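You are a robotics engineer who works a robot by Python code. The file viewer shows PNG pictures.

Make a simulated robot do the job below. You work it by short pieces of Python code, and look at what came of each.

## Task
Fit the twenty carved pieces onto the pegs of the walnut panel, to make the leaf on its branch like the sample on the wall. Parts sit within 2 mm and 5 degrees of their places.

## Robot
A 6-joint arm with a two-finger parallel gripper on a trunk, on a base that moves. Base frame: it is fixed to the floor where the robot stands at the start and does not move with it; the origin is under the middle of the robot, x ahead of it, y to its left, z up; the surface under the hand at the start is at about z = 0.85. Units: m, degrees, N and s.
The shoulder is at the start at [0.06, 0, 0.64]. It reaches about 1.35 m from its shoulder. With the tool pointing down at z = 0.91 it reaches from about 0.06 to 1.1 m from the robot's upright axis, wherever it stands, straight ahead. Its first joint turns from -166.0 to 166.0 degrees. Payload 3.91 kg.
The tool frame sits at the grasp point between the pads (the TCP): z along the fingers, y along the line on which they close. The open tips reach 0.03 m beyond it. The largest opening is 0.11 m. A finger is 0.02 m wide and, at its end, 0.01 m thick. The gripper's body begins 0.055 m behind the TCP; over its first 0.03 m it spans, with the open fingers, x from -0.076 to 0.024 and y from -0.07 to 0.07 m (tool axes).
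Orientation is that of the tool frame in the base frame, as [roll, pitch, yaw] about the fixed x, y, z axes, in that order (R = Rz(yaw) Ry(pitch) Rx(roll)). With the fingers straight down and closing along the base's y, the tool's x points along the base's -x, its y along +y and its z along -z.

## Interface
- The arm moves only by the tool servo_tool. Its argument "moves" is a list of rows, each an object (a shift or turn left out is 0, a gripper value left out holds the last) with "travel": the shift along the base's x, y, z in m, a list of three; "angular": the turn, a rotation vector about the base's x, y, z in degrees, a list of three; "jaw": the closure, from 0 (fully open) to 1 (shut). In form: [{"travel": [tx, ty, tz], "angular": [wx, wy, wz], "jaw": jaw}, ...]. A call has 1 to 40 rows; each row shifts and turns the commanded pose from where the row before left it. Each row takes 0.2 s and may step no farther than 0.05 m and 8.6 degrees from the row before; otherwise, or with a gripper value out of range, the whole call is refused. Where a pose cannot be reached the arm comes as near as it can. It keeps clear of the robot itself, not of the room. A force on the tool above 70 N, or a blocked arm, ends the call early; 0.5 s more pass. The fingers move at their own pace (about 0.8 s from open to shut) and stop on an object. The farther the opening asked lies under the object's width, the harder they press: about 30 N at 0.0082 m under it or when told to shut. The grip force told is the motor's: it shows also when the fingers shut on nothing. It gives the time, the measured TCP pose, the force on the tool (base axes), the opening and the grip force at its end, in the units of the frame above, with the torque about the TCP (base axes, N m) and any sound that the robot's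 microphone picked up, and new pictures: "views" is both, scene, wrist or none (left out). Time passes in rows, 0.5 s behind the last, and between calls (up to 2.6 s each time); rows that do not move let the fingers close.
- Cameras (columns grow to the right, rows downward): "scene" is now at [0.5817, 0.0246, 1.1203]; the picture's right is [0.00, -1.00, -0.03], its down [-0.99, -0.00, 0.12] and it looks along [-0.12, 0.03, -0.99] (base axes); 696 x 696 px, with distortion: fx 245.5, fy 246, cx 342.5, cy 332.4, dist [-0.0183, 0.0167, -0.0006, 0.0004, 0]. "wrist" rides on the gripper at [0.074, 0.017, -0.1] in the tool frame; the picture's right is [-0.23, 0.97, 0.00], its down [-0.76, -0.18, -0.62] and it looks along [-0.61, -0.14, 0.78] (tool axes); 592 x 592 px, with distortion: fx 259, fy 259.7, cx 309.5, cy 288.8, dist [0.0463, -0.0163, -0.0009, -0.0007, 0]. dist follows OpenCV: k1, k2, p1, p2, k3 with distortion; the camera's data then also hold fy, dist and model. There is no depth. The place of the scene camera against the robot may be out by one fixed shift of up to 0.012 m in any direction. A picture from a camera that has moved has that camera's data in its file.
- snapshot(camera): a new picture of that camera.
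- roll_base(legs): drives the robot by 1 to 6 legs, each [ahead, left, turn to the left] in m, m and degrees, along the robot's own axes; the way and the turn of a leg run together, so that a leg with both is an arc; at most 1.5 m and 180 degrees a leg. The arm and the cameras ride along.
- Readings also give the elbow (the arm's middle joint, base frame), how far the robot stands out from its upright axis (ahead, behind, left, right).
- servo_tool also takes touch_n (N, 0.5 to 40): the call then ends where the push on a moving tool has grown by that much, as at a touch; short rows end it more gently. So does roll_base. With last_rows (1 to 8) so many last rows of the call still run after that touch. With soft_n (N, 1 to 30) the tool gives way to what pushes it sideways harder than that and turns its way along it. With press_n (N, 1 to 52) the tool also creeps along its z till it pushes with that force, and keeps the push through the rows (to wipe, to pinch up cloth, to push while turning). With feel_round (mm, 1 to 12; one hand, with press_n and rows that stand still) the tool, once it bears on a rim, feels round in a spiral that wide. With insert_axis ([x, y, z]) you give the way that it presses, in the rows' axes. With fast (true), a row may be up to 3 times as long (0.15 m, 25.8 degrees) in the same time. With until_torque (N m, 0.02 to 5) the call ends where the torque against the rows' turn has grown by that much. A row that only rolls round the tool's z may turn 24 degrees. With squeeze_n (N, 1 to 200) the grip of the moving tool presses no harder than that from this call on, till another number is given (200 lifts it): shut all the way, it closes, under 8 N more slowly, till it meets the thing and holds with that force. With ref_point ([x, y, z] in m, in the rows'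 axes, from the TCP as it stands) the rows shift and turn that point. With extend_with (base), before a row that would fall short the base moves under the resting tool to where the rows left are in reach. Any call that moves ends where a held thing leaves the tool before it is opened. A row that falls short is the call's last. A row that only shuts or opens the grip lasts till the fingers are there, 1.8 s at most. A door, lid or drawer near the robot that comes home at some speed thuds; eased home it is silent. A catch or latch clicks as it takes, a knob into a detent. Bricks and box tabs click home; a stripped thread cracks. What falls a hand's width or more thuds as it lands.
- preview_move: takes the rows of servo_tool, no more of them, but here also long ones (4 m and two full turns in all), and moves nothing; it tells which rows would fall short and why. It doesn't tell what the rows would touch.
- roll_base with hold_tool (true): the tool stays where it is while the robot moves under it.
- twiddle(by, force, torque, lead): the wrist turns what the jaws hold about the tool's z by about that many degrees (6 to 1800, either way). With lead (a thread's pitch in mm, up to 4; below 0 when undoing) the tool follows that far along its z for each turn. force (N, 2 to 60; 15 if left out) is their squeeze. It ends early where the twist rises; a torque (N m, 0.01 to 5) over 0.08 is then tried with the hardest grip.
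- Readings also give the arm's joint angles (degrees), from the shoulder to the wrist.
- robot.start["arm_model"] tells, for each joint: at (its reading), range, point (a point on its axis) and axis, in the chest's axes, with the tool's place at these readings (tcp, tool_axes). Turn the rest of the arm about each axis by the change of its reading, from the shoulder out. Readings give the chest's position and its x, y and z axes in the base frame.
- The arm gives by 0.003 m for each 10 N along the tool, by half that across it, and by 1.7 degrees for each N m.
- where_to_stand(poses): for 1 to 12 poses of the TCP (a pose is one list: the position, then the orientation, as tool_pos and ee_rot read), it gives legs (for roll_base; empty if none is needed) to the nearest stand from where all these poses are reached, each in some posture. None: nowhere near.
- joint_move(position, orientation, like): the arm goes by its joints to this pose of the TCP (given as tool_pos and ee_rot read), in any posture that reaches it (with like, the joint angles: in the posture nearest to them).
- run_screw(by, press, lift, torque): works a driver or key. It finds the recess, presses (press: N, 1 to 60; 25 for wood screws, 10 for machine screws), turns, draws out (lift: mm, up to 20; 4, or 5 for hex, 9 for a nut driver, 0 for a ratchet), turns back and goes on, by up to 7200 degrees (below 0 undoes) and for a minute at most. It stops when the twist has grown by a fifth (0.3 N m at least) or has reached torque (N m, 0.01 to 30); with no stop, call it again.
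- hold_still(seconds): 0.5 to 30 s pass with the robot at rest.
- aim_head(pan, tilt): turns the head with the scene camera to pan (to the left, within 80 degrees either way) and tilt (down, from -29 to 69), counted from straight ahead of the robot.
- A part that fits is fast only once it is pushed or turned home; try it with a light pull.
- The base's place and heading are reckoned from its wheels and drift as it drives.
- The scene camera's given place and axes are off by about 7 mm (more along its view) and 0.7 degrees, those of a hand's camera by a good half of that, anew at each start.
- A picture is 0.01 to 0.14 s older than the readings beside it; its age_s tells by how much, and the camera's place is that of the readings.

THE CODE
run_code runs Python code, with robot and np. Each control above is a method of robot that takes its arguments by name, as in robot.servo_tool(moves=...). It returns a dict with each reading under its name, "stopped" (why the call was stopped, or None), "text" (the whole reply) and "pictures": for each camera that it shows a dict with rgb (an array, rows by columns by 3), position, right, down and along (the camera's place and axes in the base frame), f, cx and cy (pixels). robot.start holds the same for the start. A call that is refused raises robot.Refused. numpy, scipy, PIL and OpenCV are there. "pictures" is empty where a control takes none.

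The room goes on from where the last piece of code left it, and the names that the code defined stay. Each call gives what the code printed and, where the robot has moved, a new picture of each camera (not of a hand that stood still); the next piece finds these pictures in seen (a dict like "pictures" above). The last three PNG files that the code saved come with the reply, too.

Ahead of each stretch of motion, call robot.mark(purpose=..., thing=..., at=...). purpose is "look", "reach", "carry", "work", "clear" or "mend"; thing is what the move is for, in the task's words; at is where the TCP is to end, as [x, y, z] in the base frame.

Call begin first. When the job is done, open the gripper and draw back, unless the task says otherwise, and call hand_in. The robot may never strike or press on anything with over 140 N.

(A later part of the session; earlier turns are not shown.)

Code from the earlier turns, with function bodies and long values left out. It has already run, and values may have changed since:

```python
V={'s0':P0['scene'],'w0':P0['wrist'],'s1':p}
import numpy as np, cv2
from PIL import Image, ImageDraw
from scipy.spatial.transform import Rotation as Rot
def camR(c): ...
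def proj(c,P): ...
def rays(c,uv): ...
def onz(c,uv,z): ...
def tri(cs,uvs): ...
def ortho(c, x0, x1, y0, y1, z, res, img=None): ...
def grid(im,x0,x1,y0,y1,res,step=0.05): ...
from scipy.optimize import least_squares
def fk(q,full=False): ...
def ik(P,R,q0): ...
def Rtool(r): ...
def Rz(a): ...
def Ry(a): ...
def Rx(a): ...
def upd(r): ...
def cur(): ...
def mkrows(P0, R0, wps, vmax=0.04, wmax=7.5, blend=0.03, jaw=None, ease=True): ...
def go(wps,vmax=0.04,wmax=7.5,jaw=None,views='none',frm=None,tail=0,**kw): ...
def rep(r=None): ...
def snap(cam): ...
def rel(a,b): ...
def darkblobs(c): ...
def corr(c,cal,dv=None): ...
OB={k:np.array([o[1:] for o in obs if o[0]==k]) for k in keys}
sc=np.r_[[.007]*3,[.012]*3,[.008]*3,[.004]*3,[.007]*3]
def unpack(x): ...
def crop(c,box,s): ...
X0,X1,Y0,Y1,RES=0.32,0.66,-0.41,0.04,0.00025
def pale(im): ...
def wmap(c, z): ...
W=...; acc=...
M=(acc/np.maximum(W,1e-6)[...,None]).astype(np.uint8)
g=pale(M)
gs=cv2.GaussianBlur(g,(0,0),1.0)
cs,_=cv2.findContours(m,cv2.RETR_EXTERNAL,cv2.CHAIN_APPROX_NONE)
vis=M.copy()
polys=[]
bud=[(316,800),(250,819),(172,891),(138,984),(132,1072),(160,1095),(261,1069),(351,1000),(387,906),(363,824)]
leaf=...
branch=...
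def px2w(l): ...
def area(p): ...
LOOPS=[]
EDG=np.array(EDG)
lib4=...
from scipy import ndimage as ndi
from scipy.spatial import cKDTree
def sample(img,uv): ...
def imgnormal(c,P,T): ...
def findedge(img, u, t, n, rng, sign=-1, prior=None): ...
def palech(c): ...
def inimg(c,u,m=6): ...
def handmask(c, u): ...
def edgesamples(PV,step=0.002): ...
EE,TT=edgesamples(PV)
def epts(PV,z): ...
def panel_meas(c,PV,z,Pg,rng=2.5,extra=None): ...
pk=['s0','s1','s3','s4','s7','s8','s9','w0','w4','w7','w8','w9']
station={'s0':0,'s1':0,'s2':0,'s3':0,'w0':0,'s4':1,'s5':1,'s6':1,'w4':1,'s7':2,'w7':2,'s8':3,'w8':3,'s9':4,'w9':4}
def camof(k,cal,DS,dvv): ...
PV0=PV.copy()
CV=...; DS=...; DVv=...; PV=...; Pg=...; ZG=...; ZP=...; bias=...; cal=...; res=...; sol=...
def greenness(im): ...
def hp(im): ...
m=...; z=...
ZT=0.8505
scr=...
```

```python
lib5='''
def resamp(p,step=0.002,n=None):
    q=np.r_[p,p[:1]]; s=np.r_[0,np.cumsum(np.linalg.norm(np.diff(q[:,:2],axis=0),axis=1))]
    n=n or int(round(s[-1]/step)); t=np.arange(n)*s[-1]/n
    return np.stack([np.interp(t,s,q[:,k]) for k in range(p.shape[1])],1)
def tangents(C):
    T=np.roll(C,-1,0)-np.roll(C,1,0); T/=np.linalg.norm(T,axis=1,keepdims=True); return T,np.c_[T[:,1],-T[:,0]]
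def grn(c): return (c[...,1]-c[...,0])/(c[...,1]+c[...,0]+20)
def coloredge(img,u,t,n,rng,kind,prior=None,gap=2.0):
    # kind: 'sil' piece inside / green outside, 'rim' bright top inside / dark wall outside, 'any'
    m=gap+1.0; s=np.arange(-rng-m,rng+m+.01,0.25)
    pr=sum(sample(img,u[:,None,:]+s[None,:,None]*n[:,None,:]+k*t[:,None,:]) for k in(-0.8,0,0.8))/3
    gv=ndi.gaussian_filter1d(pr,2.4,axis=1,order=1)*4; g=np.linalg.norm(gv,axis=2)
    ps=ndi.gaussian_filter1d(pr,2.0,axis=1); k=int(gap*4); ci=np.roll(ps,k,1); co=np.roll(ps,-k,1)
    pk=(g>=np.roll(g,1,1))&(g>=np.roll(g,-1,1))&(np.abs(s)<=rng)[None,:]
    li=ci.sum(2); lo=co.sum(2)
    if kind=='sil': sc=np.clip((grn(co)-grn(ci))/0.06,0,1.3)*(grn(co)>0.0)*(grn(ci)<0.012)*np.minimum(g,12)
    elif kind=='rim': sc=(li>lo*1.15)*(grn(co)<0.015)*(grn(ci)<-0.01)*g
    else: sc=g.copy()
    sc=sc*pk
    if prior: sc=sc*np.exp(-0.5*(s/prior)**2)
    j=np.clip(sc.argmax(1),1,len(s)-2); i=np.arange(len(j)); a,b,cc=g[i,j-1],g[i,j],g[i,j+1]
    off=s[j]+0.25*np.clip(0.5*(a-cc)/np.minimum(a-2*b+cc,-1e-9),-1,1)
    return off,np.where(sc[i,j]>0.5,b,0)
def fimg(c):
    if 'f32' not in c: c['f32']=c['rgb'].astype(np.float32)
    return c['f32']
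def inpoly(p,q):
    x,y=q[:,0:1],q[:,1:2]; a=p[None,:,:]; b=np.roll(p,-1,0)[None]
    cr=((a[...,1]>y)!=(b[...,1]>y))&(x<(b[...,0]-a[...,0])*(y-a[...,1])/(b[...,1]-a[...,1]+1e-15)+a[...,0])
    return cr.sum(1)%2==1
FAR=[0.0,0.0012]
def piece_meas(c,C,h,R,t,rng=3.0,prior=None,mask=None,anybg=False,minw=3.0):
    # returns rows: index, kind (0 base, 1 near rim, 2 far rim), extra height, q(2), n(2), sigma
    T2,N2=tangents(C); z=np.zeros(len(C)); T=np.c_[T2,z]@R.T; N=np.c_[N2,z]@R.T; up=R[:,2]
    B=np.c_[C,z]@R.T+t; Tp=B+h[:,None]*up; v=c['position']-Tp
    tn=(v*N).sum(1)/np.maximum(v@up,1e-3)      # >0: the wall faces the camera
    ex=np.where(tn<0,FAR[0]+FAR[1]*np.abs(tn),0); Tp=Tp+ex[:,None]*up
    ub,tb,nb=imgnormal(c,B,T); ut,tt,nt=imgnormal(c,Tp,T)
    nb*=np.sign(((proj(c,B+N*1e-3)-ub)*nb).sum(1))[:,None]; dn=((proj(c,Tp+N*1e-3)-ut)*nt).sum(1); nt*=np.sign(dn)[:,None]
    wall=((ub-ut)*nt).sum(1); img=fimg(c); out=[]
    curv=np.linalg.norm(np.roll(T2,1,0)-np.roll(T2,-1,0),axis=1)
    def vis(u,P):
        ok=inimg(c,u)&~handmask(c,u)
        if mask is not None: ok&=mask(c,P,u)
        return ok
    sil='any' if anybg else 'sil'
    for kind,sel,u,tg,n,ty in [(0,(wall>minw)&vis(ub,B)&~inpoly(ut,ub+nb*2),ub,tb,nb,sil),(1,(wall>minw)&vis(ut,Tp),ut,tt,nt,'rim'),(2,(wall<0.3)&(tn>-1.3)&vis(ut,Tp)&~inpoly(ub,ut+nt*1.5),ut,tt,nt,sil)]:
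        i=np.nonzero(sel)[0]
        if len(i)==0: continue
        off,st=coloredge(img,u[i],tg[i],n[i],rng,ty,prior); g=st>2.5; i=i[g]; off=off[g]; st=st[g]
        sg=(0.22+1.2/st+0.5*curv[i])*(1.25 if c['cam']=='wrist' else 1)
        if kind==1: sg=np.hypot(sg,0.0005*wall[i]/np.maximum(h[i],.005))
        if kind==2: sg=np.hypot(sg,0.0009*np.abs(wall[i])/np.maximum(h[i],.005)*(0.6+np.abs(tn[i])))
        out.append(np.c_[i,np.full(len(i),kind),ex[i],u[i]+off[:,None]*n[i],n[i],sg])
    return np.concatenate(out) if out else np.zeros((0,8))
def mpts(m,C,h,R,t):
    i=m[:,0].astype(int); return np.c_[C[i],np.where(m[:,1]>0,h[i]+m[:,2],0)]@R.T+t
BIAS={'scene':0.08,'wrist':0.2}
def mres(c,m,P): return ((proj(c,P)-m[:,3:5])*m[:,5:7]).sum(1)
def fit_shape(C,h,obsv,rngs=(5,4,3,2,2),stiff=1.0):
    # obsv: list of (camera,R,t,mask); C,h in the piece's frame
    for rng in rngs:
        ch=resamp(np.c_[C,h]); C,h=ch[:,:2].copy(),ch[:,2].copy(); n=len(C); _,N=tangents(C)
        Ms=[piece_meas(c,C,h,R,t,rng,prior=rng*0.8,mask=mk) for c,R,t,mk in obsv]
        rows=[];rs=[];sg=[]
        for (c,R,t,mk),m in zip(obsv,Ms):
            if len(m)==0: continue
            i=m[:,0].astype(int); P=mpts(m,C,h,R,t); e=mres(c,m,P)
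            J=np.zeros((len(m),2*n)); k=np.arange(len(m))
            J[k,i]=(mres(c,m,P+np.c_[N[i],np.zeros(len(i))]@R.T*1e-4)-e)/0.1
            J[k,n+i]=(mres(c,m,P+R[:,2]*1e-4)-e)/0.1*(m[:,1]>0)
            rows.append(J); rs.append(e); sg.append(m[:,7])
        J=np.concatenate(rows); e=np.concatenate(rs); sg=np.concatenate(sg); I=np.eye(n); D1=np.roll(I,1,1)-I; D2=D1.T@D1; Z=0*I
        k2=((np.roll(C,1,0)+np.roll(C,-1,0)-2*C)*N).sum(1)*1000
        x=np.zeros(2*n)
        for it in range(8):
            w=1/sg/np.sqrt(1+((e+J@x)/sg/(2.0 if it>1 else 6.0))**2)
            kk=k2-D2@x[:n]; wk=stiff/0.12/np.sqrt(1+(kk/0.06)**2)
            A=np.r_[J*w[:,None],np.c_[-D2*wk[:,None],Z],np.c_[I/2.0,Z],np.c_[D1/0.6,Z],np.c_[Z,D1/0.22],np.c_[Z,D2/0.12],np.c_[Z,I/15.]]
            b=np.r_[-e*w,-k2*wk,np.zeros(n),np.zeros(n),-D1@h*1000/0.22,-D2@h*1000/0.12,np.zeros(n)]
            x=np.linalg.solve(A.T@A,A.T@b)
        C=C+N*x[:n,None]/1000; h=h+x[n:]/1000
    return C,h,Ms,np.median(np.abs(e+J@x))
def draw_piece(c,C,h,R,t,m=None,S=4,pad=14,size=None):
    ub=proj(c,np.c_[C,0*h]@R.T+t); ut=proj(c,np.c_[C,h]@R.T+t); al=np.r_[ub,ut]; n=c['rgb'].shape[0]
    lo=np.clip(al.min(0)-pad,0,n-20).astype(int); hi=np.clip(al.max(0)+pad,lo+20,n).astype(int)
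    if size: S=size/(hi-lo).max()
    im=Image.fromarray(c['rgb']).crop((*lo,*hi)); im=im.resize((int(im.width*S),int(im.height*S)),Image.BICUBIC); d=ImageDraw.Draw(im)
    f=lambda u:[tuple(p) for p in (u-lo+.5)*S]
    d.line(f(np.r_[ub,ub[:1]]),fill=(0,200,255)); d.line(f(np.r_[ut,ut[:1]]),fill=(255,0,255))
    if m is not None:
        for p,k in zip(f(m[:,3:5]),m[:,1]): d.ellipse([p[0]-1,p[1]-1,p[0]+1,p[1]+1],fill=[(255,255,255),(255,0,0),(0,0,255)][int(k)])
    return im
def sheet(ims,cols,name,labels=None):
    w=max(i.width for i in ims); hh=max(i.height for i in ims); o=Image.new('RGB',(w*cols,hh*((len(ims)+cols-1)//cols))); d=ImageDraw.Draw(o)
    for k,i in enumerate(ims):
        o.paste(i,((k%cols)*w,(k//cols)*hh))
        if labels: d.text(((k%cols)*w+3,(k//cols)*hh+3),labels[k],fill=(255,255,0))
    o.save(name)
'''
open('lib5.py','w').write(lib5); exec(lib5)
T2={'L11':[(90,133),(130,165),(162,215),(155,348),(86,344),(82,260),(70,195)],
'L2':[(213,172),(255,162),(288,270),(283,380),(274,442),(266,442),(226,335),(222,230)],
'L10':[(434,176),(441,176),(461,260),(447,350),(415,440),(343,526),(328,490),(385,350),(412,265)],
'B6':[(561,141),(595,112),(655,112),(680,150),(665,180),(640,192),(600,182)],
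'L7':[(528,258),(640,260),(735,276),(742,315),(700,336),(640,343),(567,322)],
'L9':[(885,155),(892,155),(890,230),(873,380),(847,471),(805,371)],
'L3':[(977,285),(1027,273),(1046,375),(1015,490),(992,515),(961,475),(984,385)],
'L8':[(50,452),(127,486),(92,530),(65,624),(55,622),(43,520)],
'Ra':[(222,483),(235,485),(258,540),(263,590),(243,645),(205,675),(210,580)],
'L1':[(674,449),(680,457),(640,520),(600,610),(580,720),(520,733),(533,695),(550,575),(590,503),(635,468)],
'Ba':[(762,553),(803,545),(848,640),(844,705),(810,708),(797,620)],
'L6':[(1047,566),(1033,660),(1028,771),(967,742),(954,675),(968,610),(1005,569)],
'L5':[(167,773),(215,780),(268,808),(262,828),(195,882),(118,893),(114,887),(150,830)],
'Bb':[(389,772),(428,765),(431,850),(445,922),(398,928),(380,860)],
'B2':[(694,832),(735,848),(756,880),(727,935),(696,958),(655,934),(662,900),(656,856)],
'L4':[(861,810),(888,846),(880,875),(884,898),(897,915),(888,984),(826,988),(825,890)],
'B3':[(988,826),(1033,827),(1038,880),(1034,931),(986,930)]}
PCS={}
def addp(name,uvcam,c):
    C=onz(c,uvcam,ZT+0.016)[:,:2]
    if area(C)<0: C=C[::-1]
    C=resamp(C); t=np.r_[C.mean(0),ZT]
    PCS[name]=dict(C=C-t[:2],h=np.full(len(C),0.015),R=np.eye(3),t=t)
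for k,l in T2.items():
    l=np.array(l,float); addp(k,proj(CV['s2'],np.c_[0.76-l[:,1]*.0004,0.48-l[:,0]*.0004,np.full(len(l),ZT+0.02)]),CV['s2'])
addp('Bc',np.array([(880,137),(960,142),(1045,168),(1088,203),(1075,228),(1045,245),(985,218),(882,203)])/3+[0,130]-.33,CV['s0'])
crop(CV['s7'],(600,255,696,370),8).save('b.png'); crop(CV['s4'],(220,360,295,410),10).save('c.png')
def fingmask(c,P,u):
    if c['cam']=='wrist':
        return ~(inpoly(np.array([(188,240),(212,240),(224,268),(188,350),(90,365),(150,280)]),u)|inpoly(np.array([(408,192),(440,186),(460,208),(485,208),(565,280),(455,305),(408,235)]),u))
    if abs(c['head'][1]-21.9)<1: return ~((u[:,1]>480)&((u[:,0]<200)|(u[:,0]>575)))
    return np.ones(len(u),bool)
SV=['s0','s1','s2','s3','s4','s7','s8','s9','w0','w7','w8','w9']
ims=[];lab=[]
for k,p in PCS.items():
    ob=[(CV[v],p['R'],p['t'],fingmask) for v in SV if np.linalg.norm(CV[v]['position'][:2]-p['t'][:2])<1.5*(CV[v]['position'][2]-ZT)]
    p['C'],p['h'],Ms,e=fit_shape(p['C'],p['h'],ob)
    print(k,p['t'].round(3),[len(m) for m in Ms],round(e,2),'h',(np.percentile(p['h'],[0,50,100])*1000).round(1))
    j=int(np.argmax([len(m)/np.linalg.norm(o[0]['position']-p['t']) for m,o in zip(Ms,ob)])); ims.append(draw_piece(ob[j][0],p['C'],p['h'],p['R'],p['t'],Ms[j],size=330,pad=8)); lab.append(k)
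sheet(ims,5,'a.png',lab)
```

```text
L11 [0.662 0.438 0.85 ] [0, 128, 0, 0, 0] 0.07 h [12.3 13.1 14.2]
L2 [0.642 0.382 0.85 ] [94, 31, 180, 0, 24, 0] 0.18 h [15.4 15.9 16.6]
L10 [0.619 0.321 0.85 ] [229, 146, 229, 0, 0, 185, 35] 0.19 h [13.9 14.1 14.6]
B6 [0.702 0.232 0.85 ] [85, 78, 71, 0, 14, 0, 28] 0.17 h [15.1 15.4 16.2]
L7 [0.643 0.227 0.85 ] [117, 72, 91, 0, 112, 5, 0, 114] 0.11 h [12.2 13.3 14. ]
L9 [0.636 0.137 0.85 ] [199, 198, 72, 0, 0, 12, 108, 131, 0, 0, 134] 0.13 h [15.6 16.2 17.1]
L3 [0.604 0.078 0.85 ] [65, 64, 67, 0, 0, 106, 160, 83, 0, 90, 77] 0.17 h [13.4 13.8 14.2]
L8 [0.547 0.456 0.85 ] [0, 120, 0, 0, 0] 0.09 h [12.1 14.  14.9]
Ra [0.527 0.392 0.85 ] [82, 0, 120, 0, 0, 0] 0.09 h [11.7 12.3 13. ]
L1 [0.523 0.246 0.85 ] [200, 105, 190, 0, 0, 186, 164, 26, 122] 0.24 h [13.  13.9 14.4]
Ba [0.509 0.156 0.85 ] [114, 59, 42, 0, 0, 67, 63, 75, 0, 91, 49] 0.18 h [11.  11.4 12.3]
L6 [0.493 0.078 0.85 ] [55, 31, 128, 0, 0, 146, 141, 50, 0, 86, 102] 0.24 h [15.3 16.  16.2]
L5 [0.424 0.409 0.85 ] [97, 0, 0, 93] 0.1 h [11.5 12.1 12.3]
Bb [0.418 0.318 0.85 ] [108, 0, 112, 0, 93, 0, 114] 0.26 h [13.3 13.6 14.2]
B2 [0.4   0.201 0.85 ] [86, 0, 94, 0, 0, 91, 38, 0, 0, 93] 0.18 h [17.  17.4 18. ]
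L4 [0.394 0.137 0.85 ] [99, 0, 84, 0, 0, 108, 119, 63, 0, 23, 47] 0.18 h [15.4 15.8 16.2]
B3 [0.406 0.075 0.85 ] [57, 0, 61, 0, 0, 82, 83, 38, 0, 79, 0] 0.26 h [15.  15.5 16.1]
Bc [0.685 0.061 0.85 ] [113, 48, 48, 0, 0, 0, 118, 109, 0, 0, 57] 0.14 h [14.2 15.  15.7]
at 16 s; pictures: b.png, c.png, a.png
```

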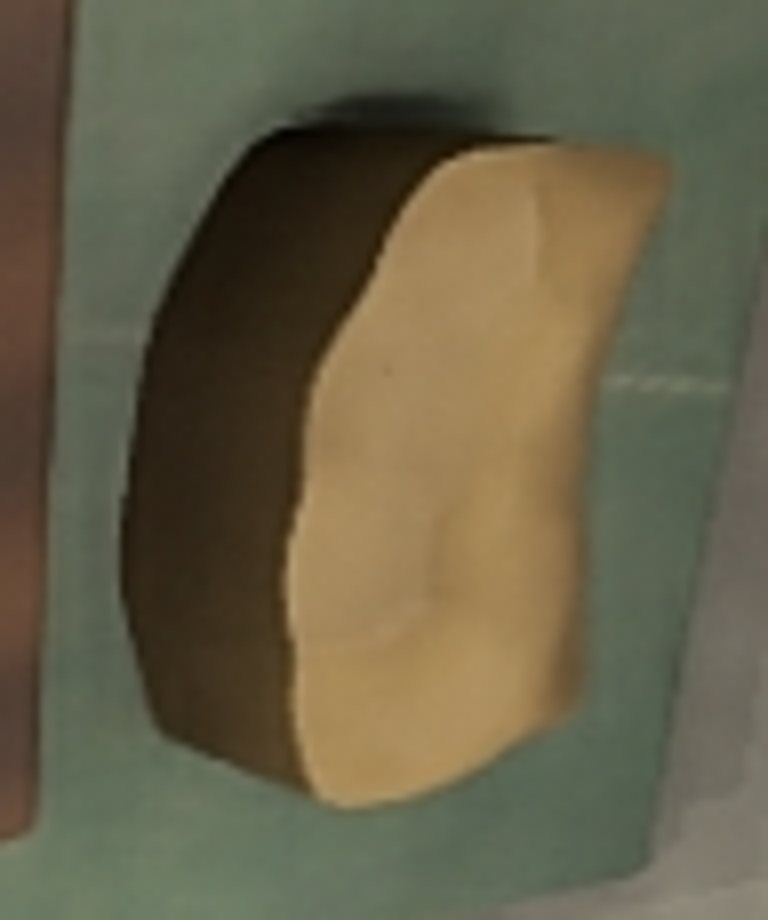

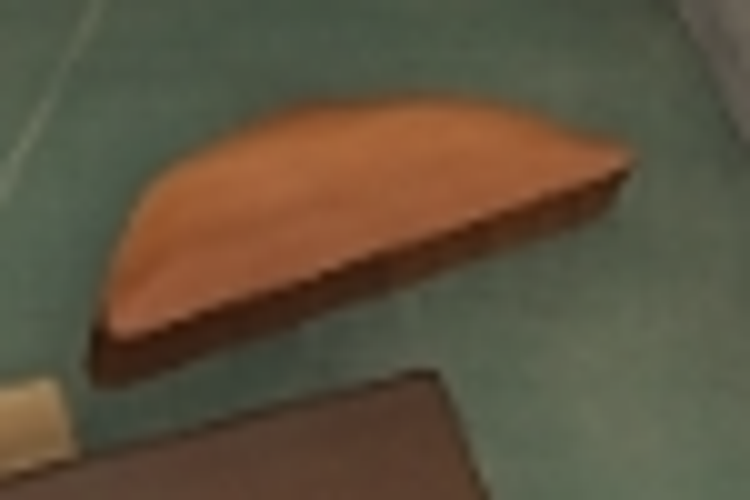

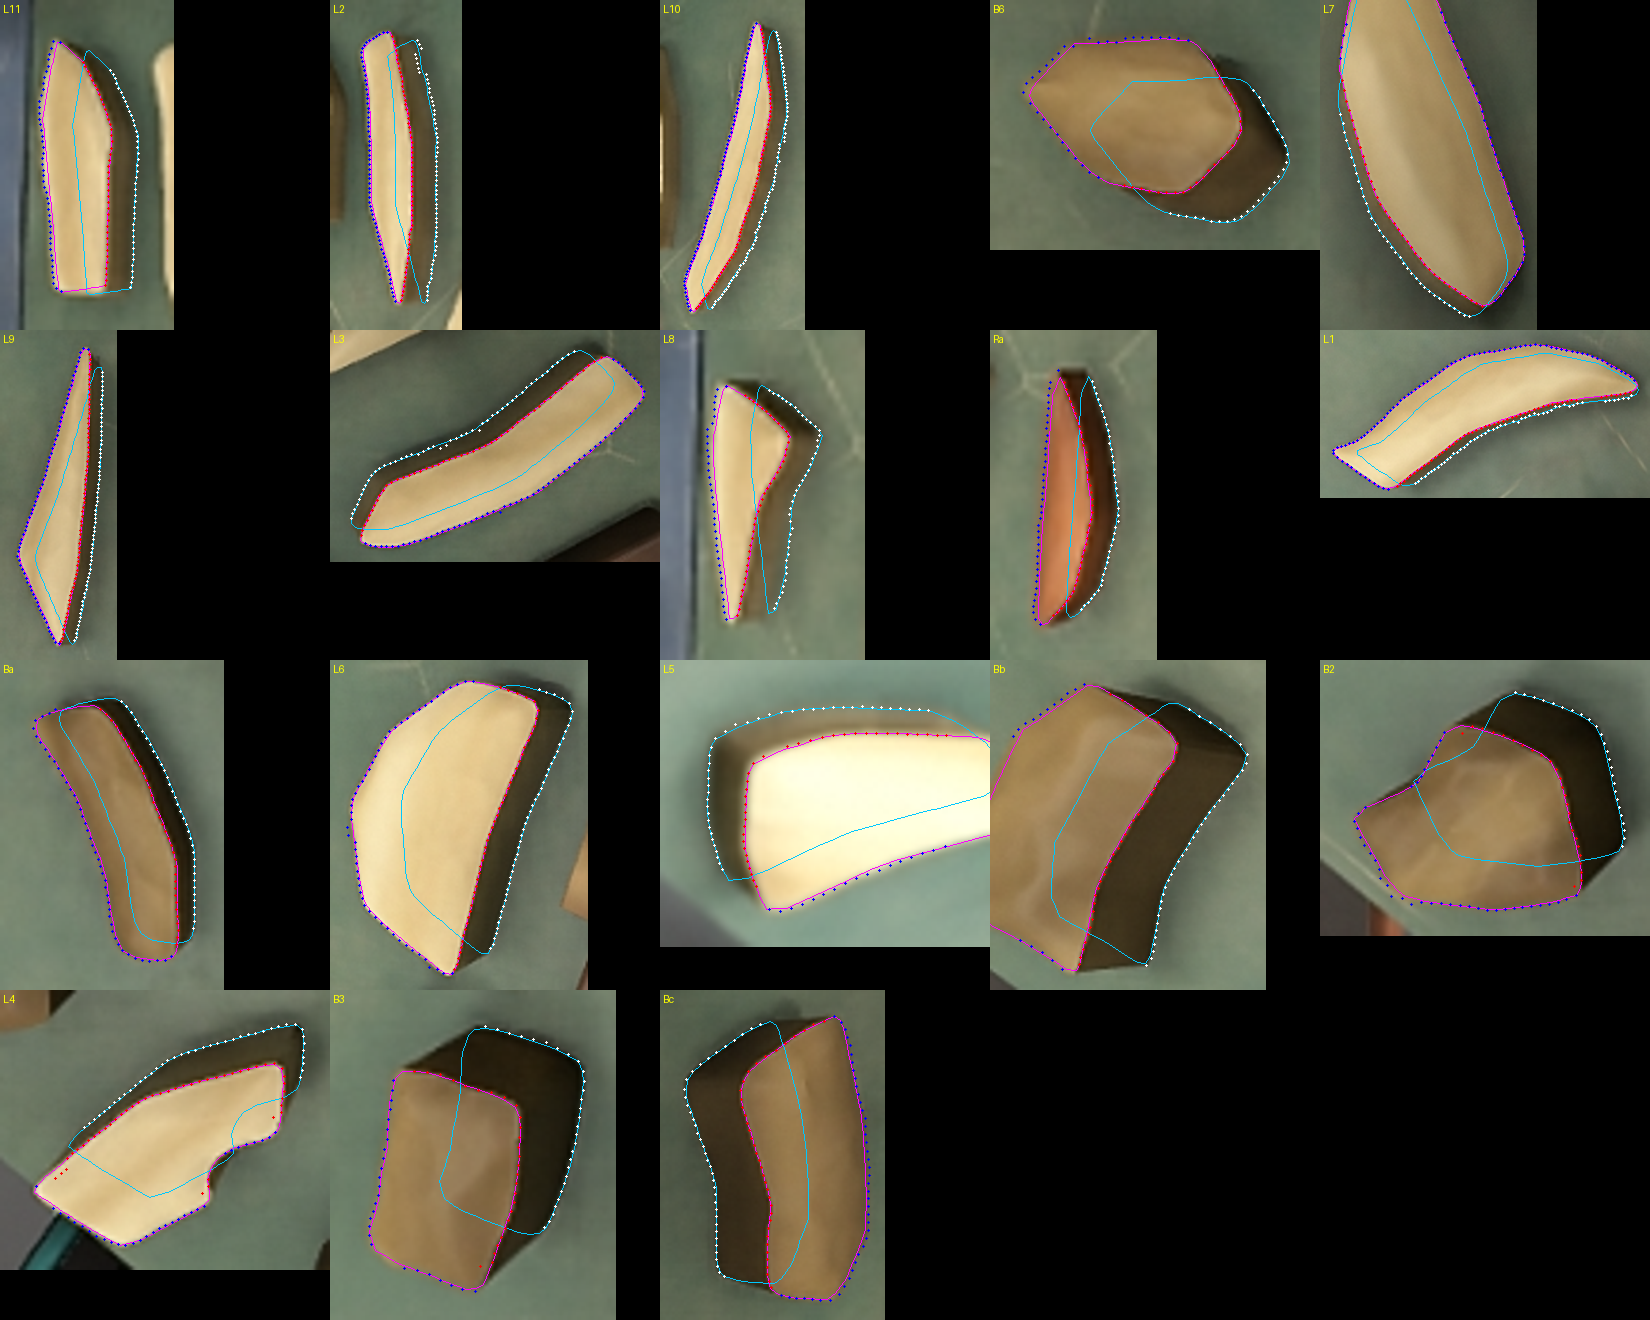

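```python
addp('Bd',np.array([(440,160),(560,143),(668,160),(620,290),(585,450),(580,710),(440,790),(320,800),(290,600),(310,385),(380,260)])/8+[600,255]-.44,CV['s7'])
addp('Rb',np.array([(105,325),(150,190),(290,110),(460,100),(630,148),(630,168),(125,338)])/10+[220,360]-.45,CV['s4'])
ims=[];lab=[]
for k,vs in [('Bd',['s3','s4','s7','w7']),('Rb',['s3','s4','w0','w4'])]:
    p=PCS[k]; ob=[(CV[v],p['R'],p['t'],fingmask) for v in vs]
    p['C'],p['h'],Ms,e=fit_shape(p['C'],p['h'],ob)
    print(k,p['t'].round(3),[len(m) for m in Ms],round(e,2),'h',(np.percentile(p['h'],[0,50,100])*1000).round(1))
    for j in range(4): ims.append(draw_piece(ob[j][0],p['C'],p['h'],p['R'],p['t'],Ms[j],size=330,pad=8)); lab.append(k+vs[j])
sheet(ims,4,'b.png',lab)
# panel frame
pc=px2w([(84,70),(1662,196),(1583,1258),(0,1133)]); eu=(pc[1]-pc[0])+(pc[2]-pc[3]); eu/=np.linalg.norm(eu); ev=np.array([-eu[1],eu[0]]); PCEN=pc.mean(0)
print('panel',pc,np.linalg.norm(pc[1]-pc[0]),np.linalg.norm(pc[3]-pc[0]),np.degrees(np.arctan2(ev[1],ev[0])))
nrm=np.r_[ev,0]; d0=(scr[0]@nrm+scr[1]@nrm)/2+0.001
dd=rays(CV['s5'],np.array([(56,231),(634,235),(552,536),(131,529)],float)); cp=CV['s5']['position']; sc4=cp+dd*((d0-cp@nrm)/(dd@nrm))[:,None]
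print(sc4,np.linalg.norm(sc4[1]-sc4[0]),np.linalg.norm(sc4[3]-sc4[0]),'wall-normal coordinate',d0)
SC=sc4.mean(0)
def tosample(xy,hh):
    d=xy-PCEN; return SC+(d@eu)[...,None]*np.r_[eu,0]+(d@ev)[...,None]*np.array([0,0,1.])-np.asarray(hh)[...,None]*nrm
xs=X1-(np.arange(int(round((X1-X0)/RES)))+.5)*RES; ys=Y1-(np.arange(int(round((Y1-Y0)/RES)))+.5)*RES
XY=np.stack(np.meshgrid(xs,ys,indexing='ij'),-1)
uv=proj(CV['s5'],tosample(XY,0.015)).astype(np.float32); SAMP=cv2.remap(CV['s5']['rgb'],uv[...,0],uv[...,1],cv2.INTER_CUBIC)
SAMP=np.clip(SAMP.astype(float)*1.35,0,255).astype(np.uint8)
def w2px(p): return [((Y1-y)/RES-.5,(X1-x)/RES-.5) for x,y in p[:,:2]]
im=Image.fromarray(SAMP); d=ImageDraw.Draw(im)
for l in LOOPS: d.line(w2px(PV[l+l[:1]]),fill=(0,255,255))
for i,(u,v) in enumerate(w2px(Pg)): d.ellipse([u-9,v-9,u+9,v+9],outline=(255,0,0)); d.text((u+10,v-5),str(i),fill=(0,0,255))
im.save('a.png')
```

```text
Bd [ 0.364 -0.39   0.85 ] [50, 104, 101, 92] 0.16 h [12.3 12.8 13.8]
Rb [ 0.641 -0.38   0.85 ] [32, 101, 108, 70] 0.12 h [13.1 13.4 13.7]
panel [[ 0.6424  0.0189]
 [ 0.6109 -0.3756]
 [ 0.3454 -0.3559]
 [ 0.3766  0.0399]] 0.3957556064037502 0.2665784359245886 -4.540059787399764
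[[ 0.7197  0.0311  1.252 ]
 [ 0.6885 -0.3621  1.2517]
 [ 0.6885 -0.3621  0.9888]
 [ 0.7198  0.0317  0.9896]] 0.39444537211139885 0.2623803131850872 wall-normal coordinate 0.7149897213063267
at 16 s; pictures: b.png, a.png
```

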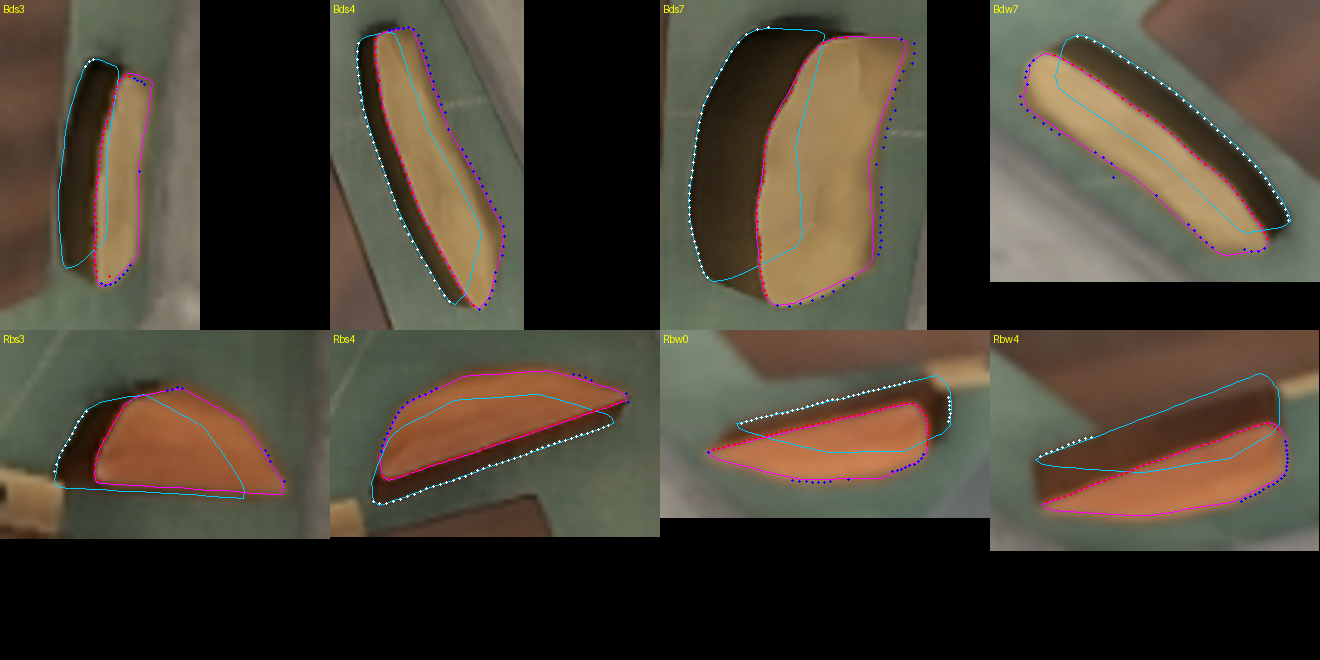

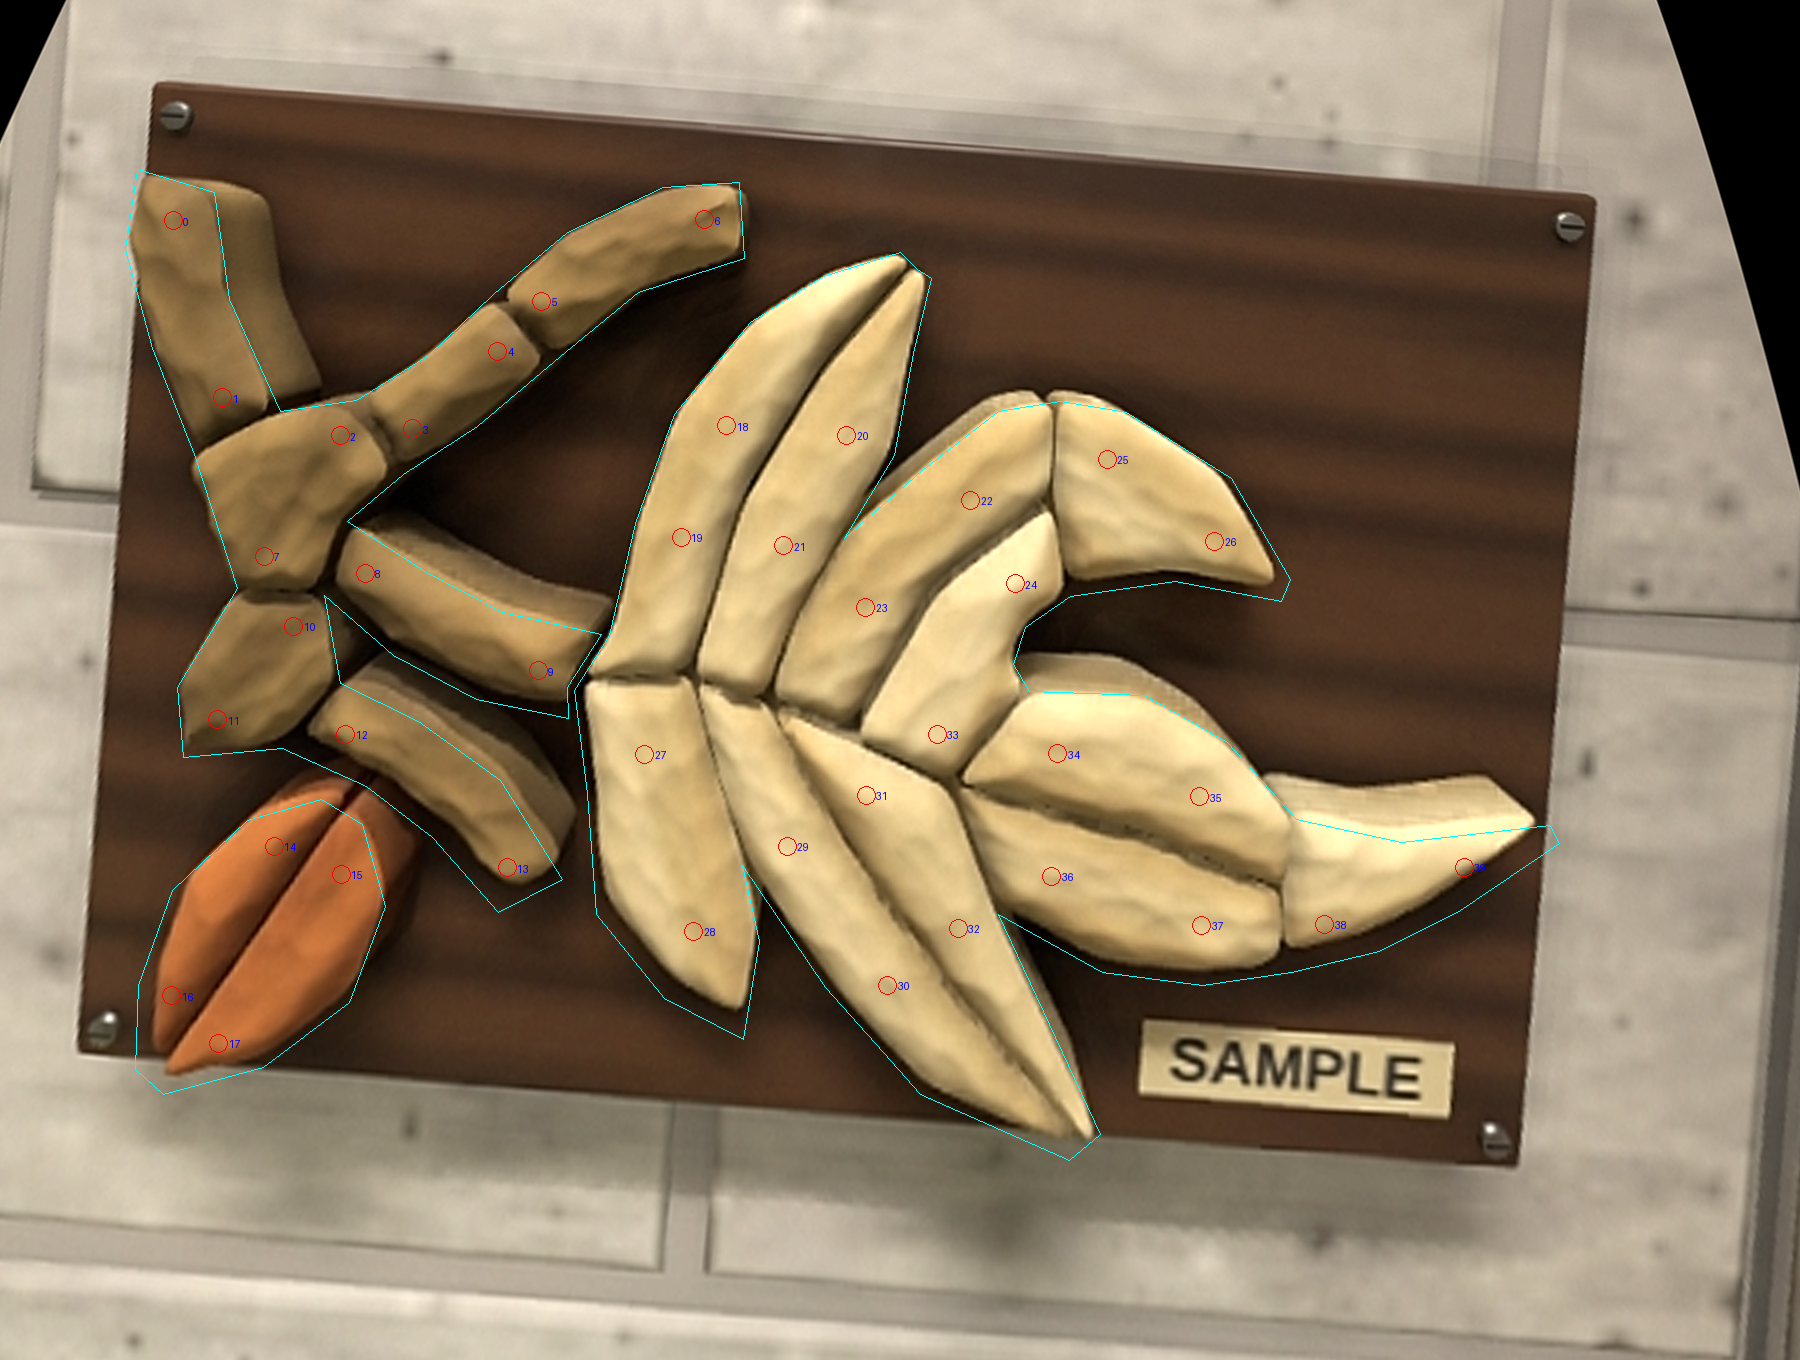

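```python
CELLpx={'B1':[(139,169),(126,250),(155,352),(198,455),(282,412),(228,295),(214,193)],
'B2':[(198,455),(238,590),(326,596),(344,520),(404,471),(358,403),(282,412)],
'B3':[(358,403),(404,471),(476,426),(548,362),(500,293),(430,356)],
'B4':[(500,293),(548,362),(638,293),(745,259),(741,183),(664,188),(565,234)],
'B5':[(344,520),(326,596),(398,657),(478,699),(568,717),(570,689),(604,633),(502,611),(428,573)],
'B6':[(238,590),(177,688),(184,755),(284,748),(341,684),(326,596)],
'B7':[(284,748),(360,782),(432,837),(497,912),(564,880),(497,776),(421,721),(341,684)],
'R1':[(316,800),(250,819),(172,891),(138,984),(132,1072),(146,1084),(340,812)],
'R2':[(340,812),(146,1084),(160,1095),(261,1069),(351,1000),(387,906),(363,824)],
'L1':[(901,252),(826,275),(753,321),(674,416),(636,521),(610,632),(574,689),(692,688),(735,510),(815,375),(917,270)],
'L2':[(917,270),(815,375),(735,510),(692,688),(770,712),(790,630),(848,535),(896,450),(913,358),(932,279)],
'L3':[(848,535),(790,630),(770,712),(856,745),(925,610),(1050,505),(1060,402),(998,412),(920,470)],
'L4':[(856,745),(955,797),(1030,692),(1011,664),(1023,626),(1060,597),(1050,505),(925,610)],
'L5':[(1060,402),(1050,505),(1060,597),(1177,580),(1281,600),(1289,579),(1229,478),(1127,414)],
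'L6':[(955,797),(1120,845),(1290,895),(1296,821),(1225,742),(1146,698),(1030,692)],
'L7':[(955,797),(1002,918),(1101,974),(1210,987),(1291,974),(1290,895),(1120,845)],
'L8':[(1296,821),(1291,974),(1384,949),(1466,909),(1560,845),(1551,826),(1398,843)],
'L9':[(770,712),(850,865),(960,1010),(1086,1148),(1101,1134),(1002,918),(955,797),(856,745)],
'L10':[(692,688),(747,873),(826,991),(881,1056),(921,1096),(1070,1162),(1086,1148),(960,1010),(850,865),(770,712)],
'L11':[(574,689),(589,812),(594,913),(664,999),(744,1042),(761,946),(747,873),(692,688)]}
CPEG={'B1':(0,1),'B2':(2,7),'B3':(3,4),'B4':(5,6),'B5':(8,9),'B6':(10,11),'B7':(12,13),'R1':(14,16),'R2':(15,17),'L1':(18,19),'L2':(20,21),'L3':(22,23),'L4':(24,33),'L5':(25,26),'L6':(34,35),'L7':(36,37),'L8':(38,39),'L9':(31,32),'L10':(29,30),'L11':(27,28)}
CELL={k:px2w(v) for k,v in CELLpx.items()}
def R2(a): return np.array([[np.cos(a),-np.sin(a)],[np.sin(a),np.cos(a)]])
def sdist(poly,q,ret=False):
    a=poly; b=np.roll(poly,-1,0); d=b-a; t=np.clip(((q[:,None]-a)*d).sum(2)/(d*d).sum(1),0,1); e=q[:,None]-(a+t[...,None]*d)
    D=np.linalg.norm(e,axis=2); j=D.argmin(1); s=D[np.arange(len(q)),j]*np.where(inpoly(poly,q),-1,1)
    return (s,j) if ret else s
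def match(C,cell):
    cc=resamp(cell,0.001); T=cKDTree(cc); out=[]
    for a in np.radians(np.arange(0,360,4)):
        q=(C-C.mean(0))@R2(a).T+cc.mean(0); out.append((T.query(q)[0].mean(),a))
    o=np.array(out); loc=[i for i in range(len(o)) if o[i,0]<=o[i-1,0] and o[i,0]<=o[(i+1)%len(o),0]]; loc=sorted(loc,key=lambda i:o[i,0])[:3]; rs=[]
    for i in loc:
        a=o[i,1]; x0=np.r_[cc.mean(0)-R2(a)@C.mean(0),a,0.001]
        s=least_squares(lambda x:(sdist(cell,C@R2(x[2]).T+x[:2])+x[3])*1000,x0,x_scale=[.001,.001,.02,.001],max_nfev=15); rs.append((np.sqrt((s.fun**2).mean()),s.x))
    return sorted(rs,key=lambda r:r[0])
MT={}
for k,p in PCS.items():
    out=[]
    for cname,cell in CELL.items():
        if cname[0]!=k[0] or not 0.65<area(p['C'])/area(cell)<1.15: continue
        for e,x in match(p['C'],cell)[:2]: out.append((e,cname,x))
    out.sort(key=lambda r:r[0]); MT[k]=out
    print(k,[(n,round(e,2),round(np.degrees(x[2])),round(x[3]*1000,1)) for e,n,x in out[:4]])
```

```text
L11 [('L11', np.float64(0.65), 190, np.float64(2.6)), ('L7', np.float64(2.03), 247, np.float64(-0.1)), ('L9', np.float64(2.12), 29, np.float64(-1.0)), ('L11', np.float64(2.54), 12, np.float64(2.3))]
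L2 [('L2', np.float64(0.64), 148, np.float64(1.4)), ('L9', np.float64(1.96), 27, np.float64(0.6)), ('L2', np.float64(2.25), 327, np.float64(1.0)), ('L10', np.float64(2.42), 205, np.float64(1.3))]
L10 [('L10', np.float64(0.51), 234, np.float64(0.7)), ('L9', np.float64(3.26), 53, np.float64(-1.1)), ('L1', np.float64(3.8), 166, np.float64(-0.2)), ('L2', np.float64(5.12), 174, np.float64(-1.6))]
B6 [('B6', np.float64(0.3), 55, np.float64(0.9)), ('B6', np.float64(0.38), 57, np.float64(0.9)), ('B2', np.float64(1.75), 238, np.float64(2.8)), ('B2', np.float64(1.8), 234, np.float64(2.8))]
L7 [('L7', np.float64(0.64), 348, np.float64(-0.2)), ('L6', np.float64(2.03), 167, np.float64(0.8)), ('L11', np.float64(2.17), 292, np.float64(1.8)), ('L9', np.float64(2.59), 131, np.float64(-1.3))]
L9 [('L9', np.float64(0.42), 225, np.float64(1.4)), ('L2', np.float64(2.76), 345, np.float64(1.5)), ('L10', np.float64(2.8), 46, np.float64(2.3)), ('L1', np.float64(3.75), 343, np.float64(1.4))]
L3 [('L3', np.float64(0.4), 145, np.float64(0.9)), ('L2', np.float64(2.03), 160, np.float64(0.2)), ('L1', np.float64(2.22), 164, np.float64(-0.1)), ('L9', np.float64(2.46), 39, np.float64(-0.7))]
L8 [('L8', np.float64(0.56), 111, np.float64(1.9)), ('L4', np.float64(2.47), 158, np.float64(3.2)), ('L8', np.float64(4.94), 304, np.float64(0.1)), ('L4', np.float64(5.12), 348, np.float64(2.0))]
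Ra [('R1', np.float64(0.21), 150, np.float64(1.7)), ('R1', np.float64(3.3), 332, np.float64(0.8))]
L1 [('L1', np.float64(0.52), 352, np.float64(0.8)), ('L10', np.float64(2.43), 56, np.float64(0.4)), ('L2', np.float64(3.93), 356, np.float64(-0.4)), ('L9', np.float64(3.94), 237, np.float64(-1.0))]
Ba [('B7', np.float64(0.32), 34, np.float64(0.9)), ('B5', np.float64(1.16), 228, np.float64(0.8)), ('B1', np.float64(1.54), 181, np.float64(0.8)), ('B4', np.float64(2.12), 102, np.float64(-0.0))]
L6 [('L6', np.float64(0.74), 259, np.float64(1.4)), ('L7', np.float64(1.48), 80, np.float64(0.1)), ('L11', np.float64(2.37), 20, np.float64(2.3)), ('L9', np.float64(2.74), 221, np.float64(-1.1))]
L5 [('L5', np.float64(0.57), 114, np.float64(1.3)), ('L4', np.float64(3.14), 202, np.float64(-0.6)), ('L9', np.float64(4.02), 273, np.float64(-0.8)), ('L9', np.float64(4.06), 270, np.float64(-0.9))]
Bb [('B5', np.float64(0.38), 59, np.float64(1.2)), ('B7', np.float64(1.0), 226, np.float64(1.2)), ('B1', np.float64(1.13), 12, np.float64(1.2)), ('B4', np.float64(1.56), 293, np.float64(0.4))]
B2 [('B2', np.float64(0.58), 149, np.float64(0.9)), ('B6', np.float64(1.63), 326, np.float64(-1.3)), ('B6', np.float64(2.75), 138, np.float64(-1.5)), ('B2', np.float64(3.14), 15, np.float64(0.6))]
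L4 [('L4', np.float64(0.66), 332, np.float64(0.6)), ('L7', np.float64(2.52), 256, np.float64(2.8)), ('L8', np.float64(2.69), 288, np.float64(-1.2)), ('L7', np.float64(2.73), 74, np.float64(2.7))]
B3 [('B3', np.float64(0.53), 308, np.float64(0.6)), ('B3', np.float64(0.82), 128, np.float64(0.6)), ('B6', np.float64(2.59), 318, np.float64(3.0)), ('B6', np.float64(2.6), 321, np.float64(3.1))]
Bc [('B1', np.float64(0.37), 120, np.float64(0.6)), ('B4', np.float64(0.8), 40, np.float64(-0.1)), ('B5', np.float64(1.13), 167, np.float64(0.5)), ('B7', np.float64(1.54), 333, np.float64(0.5))]
Bd [('B4', np.float64(0.46), 301, np.float64(0.6)), ('B1', np.float64(0.86), 21, np.float64(1.3)), ('B5', np.float64(1.29), 69, np.float64(1.1)), ('B7', np.float64(1.84), 235, np.float64(1.1))]
Rb [('R2', np.float64(0.25), 232, np.float64(1.6)), ('R1', np.float64(1.29), 53, np.float64(-1.0)), ('R1', np.float64(3.63), 240, np.float64(-2.0)), ('R2', np.float64(4.35), 49, np.float64(0.2))]
at 16 s; pictures: none, as the robot has not moved
```

```python
for a,b in [('Ba','B7'),('Bb','B5'),('Bc','B1'),('Bd','B4'),('Ra','R1'),('Rb','R2')]:
    PCS[b]=PCS.pop(a); MT[b]=MT.pop(a)
for k,p in PCS.items():
    e,n,x=MT[k][0]; assert n==k; p['tg']=x[:3].copy()
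# far-side silhouettes against the view angle
rows=[]
for k in ['L3','L6','L9','B7','L4','B3','B2','L1','B1','L7']:
    p=PCS[k]; C,h,t=p['C'],p['h'],p['t']; T2_,N2=tangents(C); z=np.zeros(len(C)); N=np.c_[N2,z]; T=np.c_[T2_,z]; cv_=np.linalg.norm(np.roll(T2_,2,0)-np.roll(T2_,-2,0),axis=1)
    for v in SV:
        c=CV[v]; Tp=np.c_[C,h]+t; vv=c['position']-Tp; tn=(vv*N).sum(1)/vv[:,2]; u,tg,n=imgnormal(c,Tp,T); dn=((proj(c,Tp+N*1e-3)-u)*n).sum(1); n*=np.sign(dn)[:,None]; dn=np.abs(dn)
        i=np.nonzero((tn<-0.1)&inimg(c,u,12)&~handmask(c,u)&fingmask(c,Tp,u)&(cv_<0.2)&(dn>0.3))[0]
        if len(i)==0: continue
        off,st=coloredge(fimg(c),u[i],tg[i],n[i],8,'sil'); g=st>4
        rows+= [(k,-tn[j],o/dn[j]) for j,o in zip(i[g],off[g])]
for k in ['L3','L6','L9','B7','L4','B3','B2','L1','B1','L7']:
    a=np.array([r[1:] for r in rows if r[0]==k]); out=[]
    for lo,hi in [(0.1,.3),(.3,.5),(.5,.75),(.75,1),(1,1.3),(1.3,1.7),(1.7,2.5)]:
        s=(a[:,0]>lo)&(a[:,0]<=hi); out.append('%.2f:%.1f(%d)'%(a[s,0].mean(),np.median(a[s,1]),s.sum()) if s.sum()>3 else '-')
    print(k,out)
ims=[]
for v,i in [('s7',6),('s7',39),('s7',1),('s8',25),('s8',6),('s9',0),('s8',1),('s7',5)]:
    c=CV[v]; u=proj(c,np.r_[Pg[i,:2],ZP+0.003]); lo=(u-16).astype(int); im=Image.fromarray(c['rgb']).crop((*lo,*(lo+32))).resize((416,416),Image.BICUBIC); d=ImageDraw.Draw(im)
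    a=np.linspace(0,2*np.pi,30)
    for hh,rr,col in [(0,.0025,'cyan'),(0.004,.0025,'yellow'),(0.007,.001,'red')]:
        q=proj(c,np.c_[Pg[i,0]+rr*np.cos(a),Pg[i,1]+rr*np.sin(a),0*a+ZP+hh]); d.line([tuple(w) for w in (q-lo+.5)*13],fill=col)
    ims.append(im)
sheet(ims,4,'a.png')
crop(V['s7'],(0,230,200,560),4).save('b.png')
```

```text
L3 ['0.19:0.1(147)', '0.33:0.1(11)', '0.67:-0.2(52)', '0.79:0.0(26)', '-', '-', '-']
L6 ['0.20:0.4(76)', '0.35:0.1(30)', '0.67:0.1(51)', '0.84:-0.1(32)', '1.08:0.9(7)', '-', '1.90:1.2(9)']
L9 ['0.21:0.0(93)', '0.42:0.3(166)', '0.52:0.4(34)', '-', '-', '-', '-']
B7 ['0.23:0.0(85)', '0.33:0.5(8)', '0.60:0.5(39)', '0.86:0.7(18)', '-', '-', '-']
L4 ['0.17:0.1(59)', '0.46:0.4(17)', '0.60:-0.1(20)', '0.81:1.0(14)', '1.15:0.6(21)', '-', '-']
B3 ['0.18:0.3(40)', '-', '0.66:0.2(31)', '0.80:-0.0(11)', '1.12:-0.2(4)', '-', '1.84:1.4(8)']
B2 ['0.17:0.0(15)', '0.41:0.3(16)', '0.55:0.3(10)', '0.81:0.5(10)', '1.05:0.6(6)', '-', '-']
L1 ['0.22:0.1(65)', '0.42:0.2(80)', '0.66:0.6(111)', '0.87:0.6(25)', '-', '-', '-']
B1 ['0.15:0.0(32)', '0.42:0.3(32)', '-', '0.83:0.7(55)', '-', '-', '-']
L7 ['0.22:0.1(91)', '0.43:0.1(36)', '0.65:0.5(48)', '-', '-', '-', '-']
at 16 s; pictures: a.png, b.png
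```

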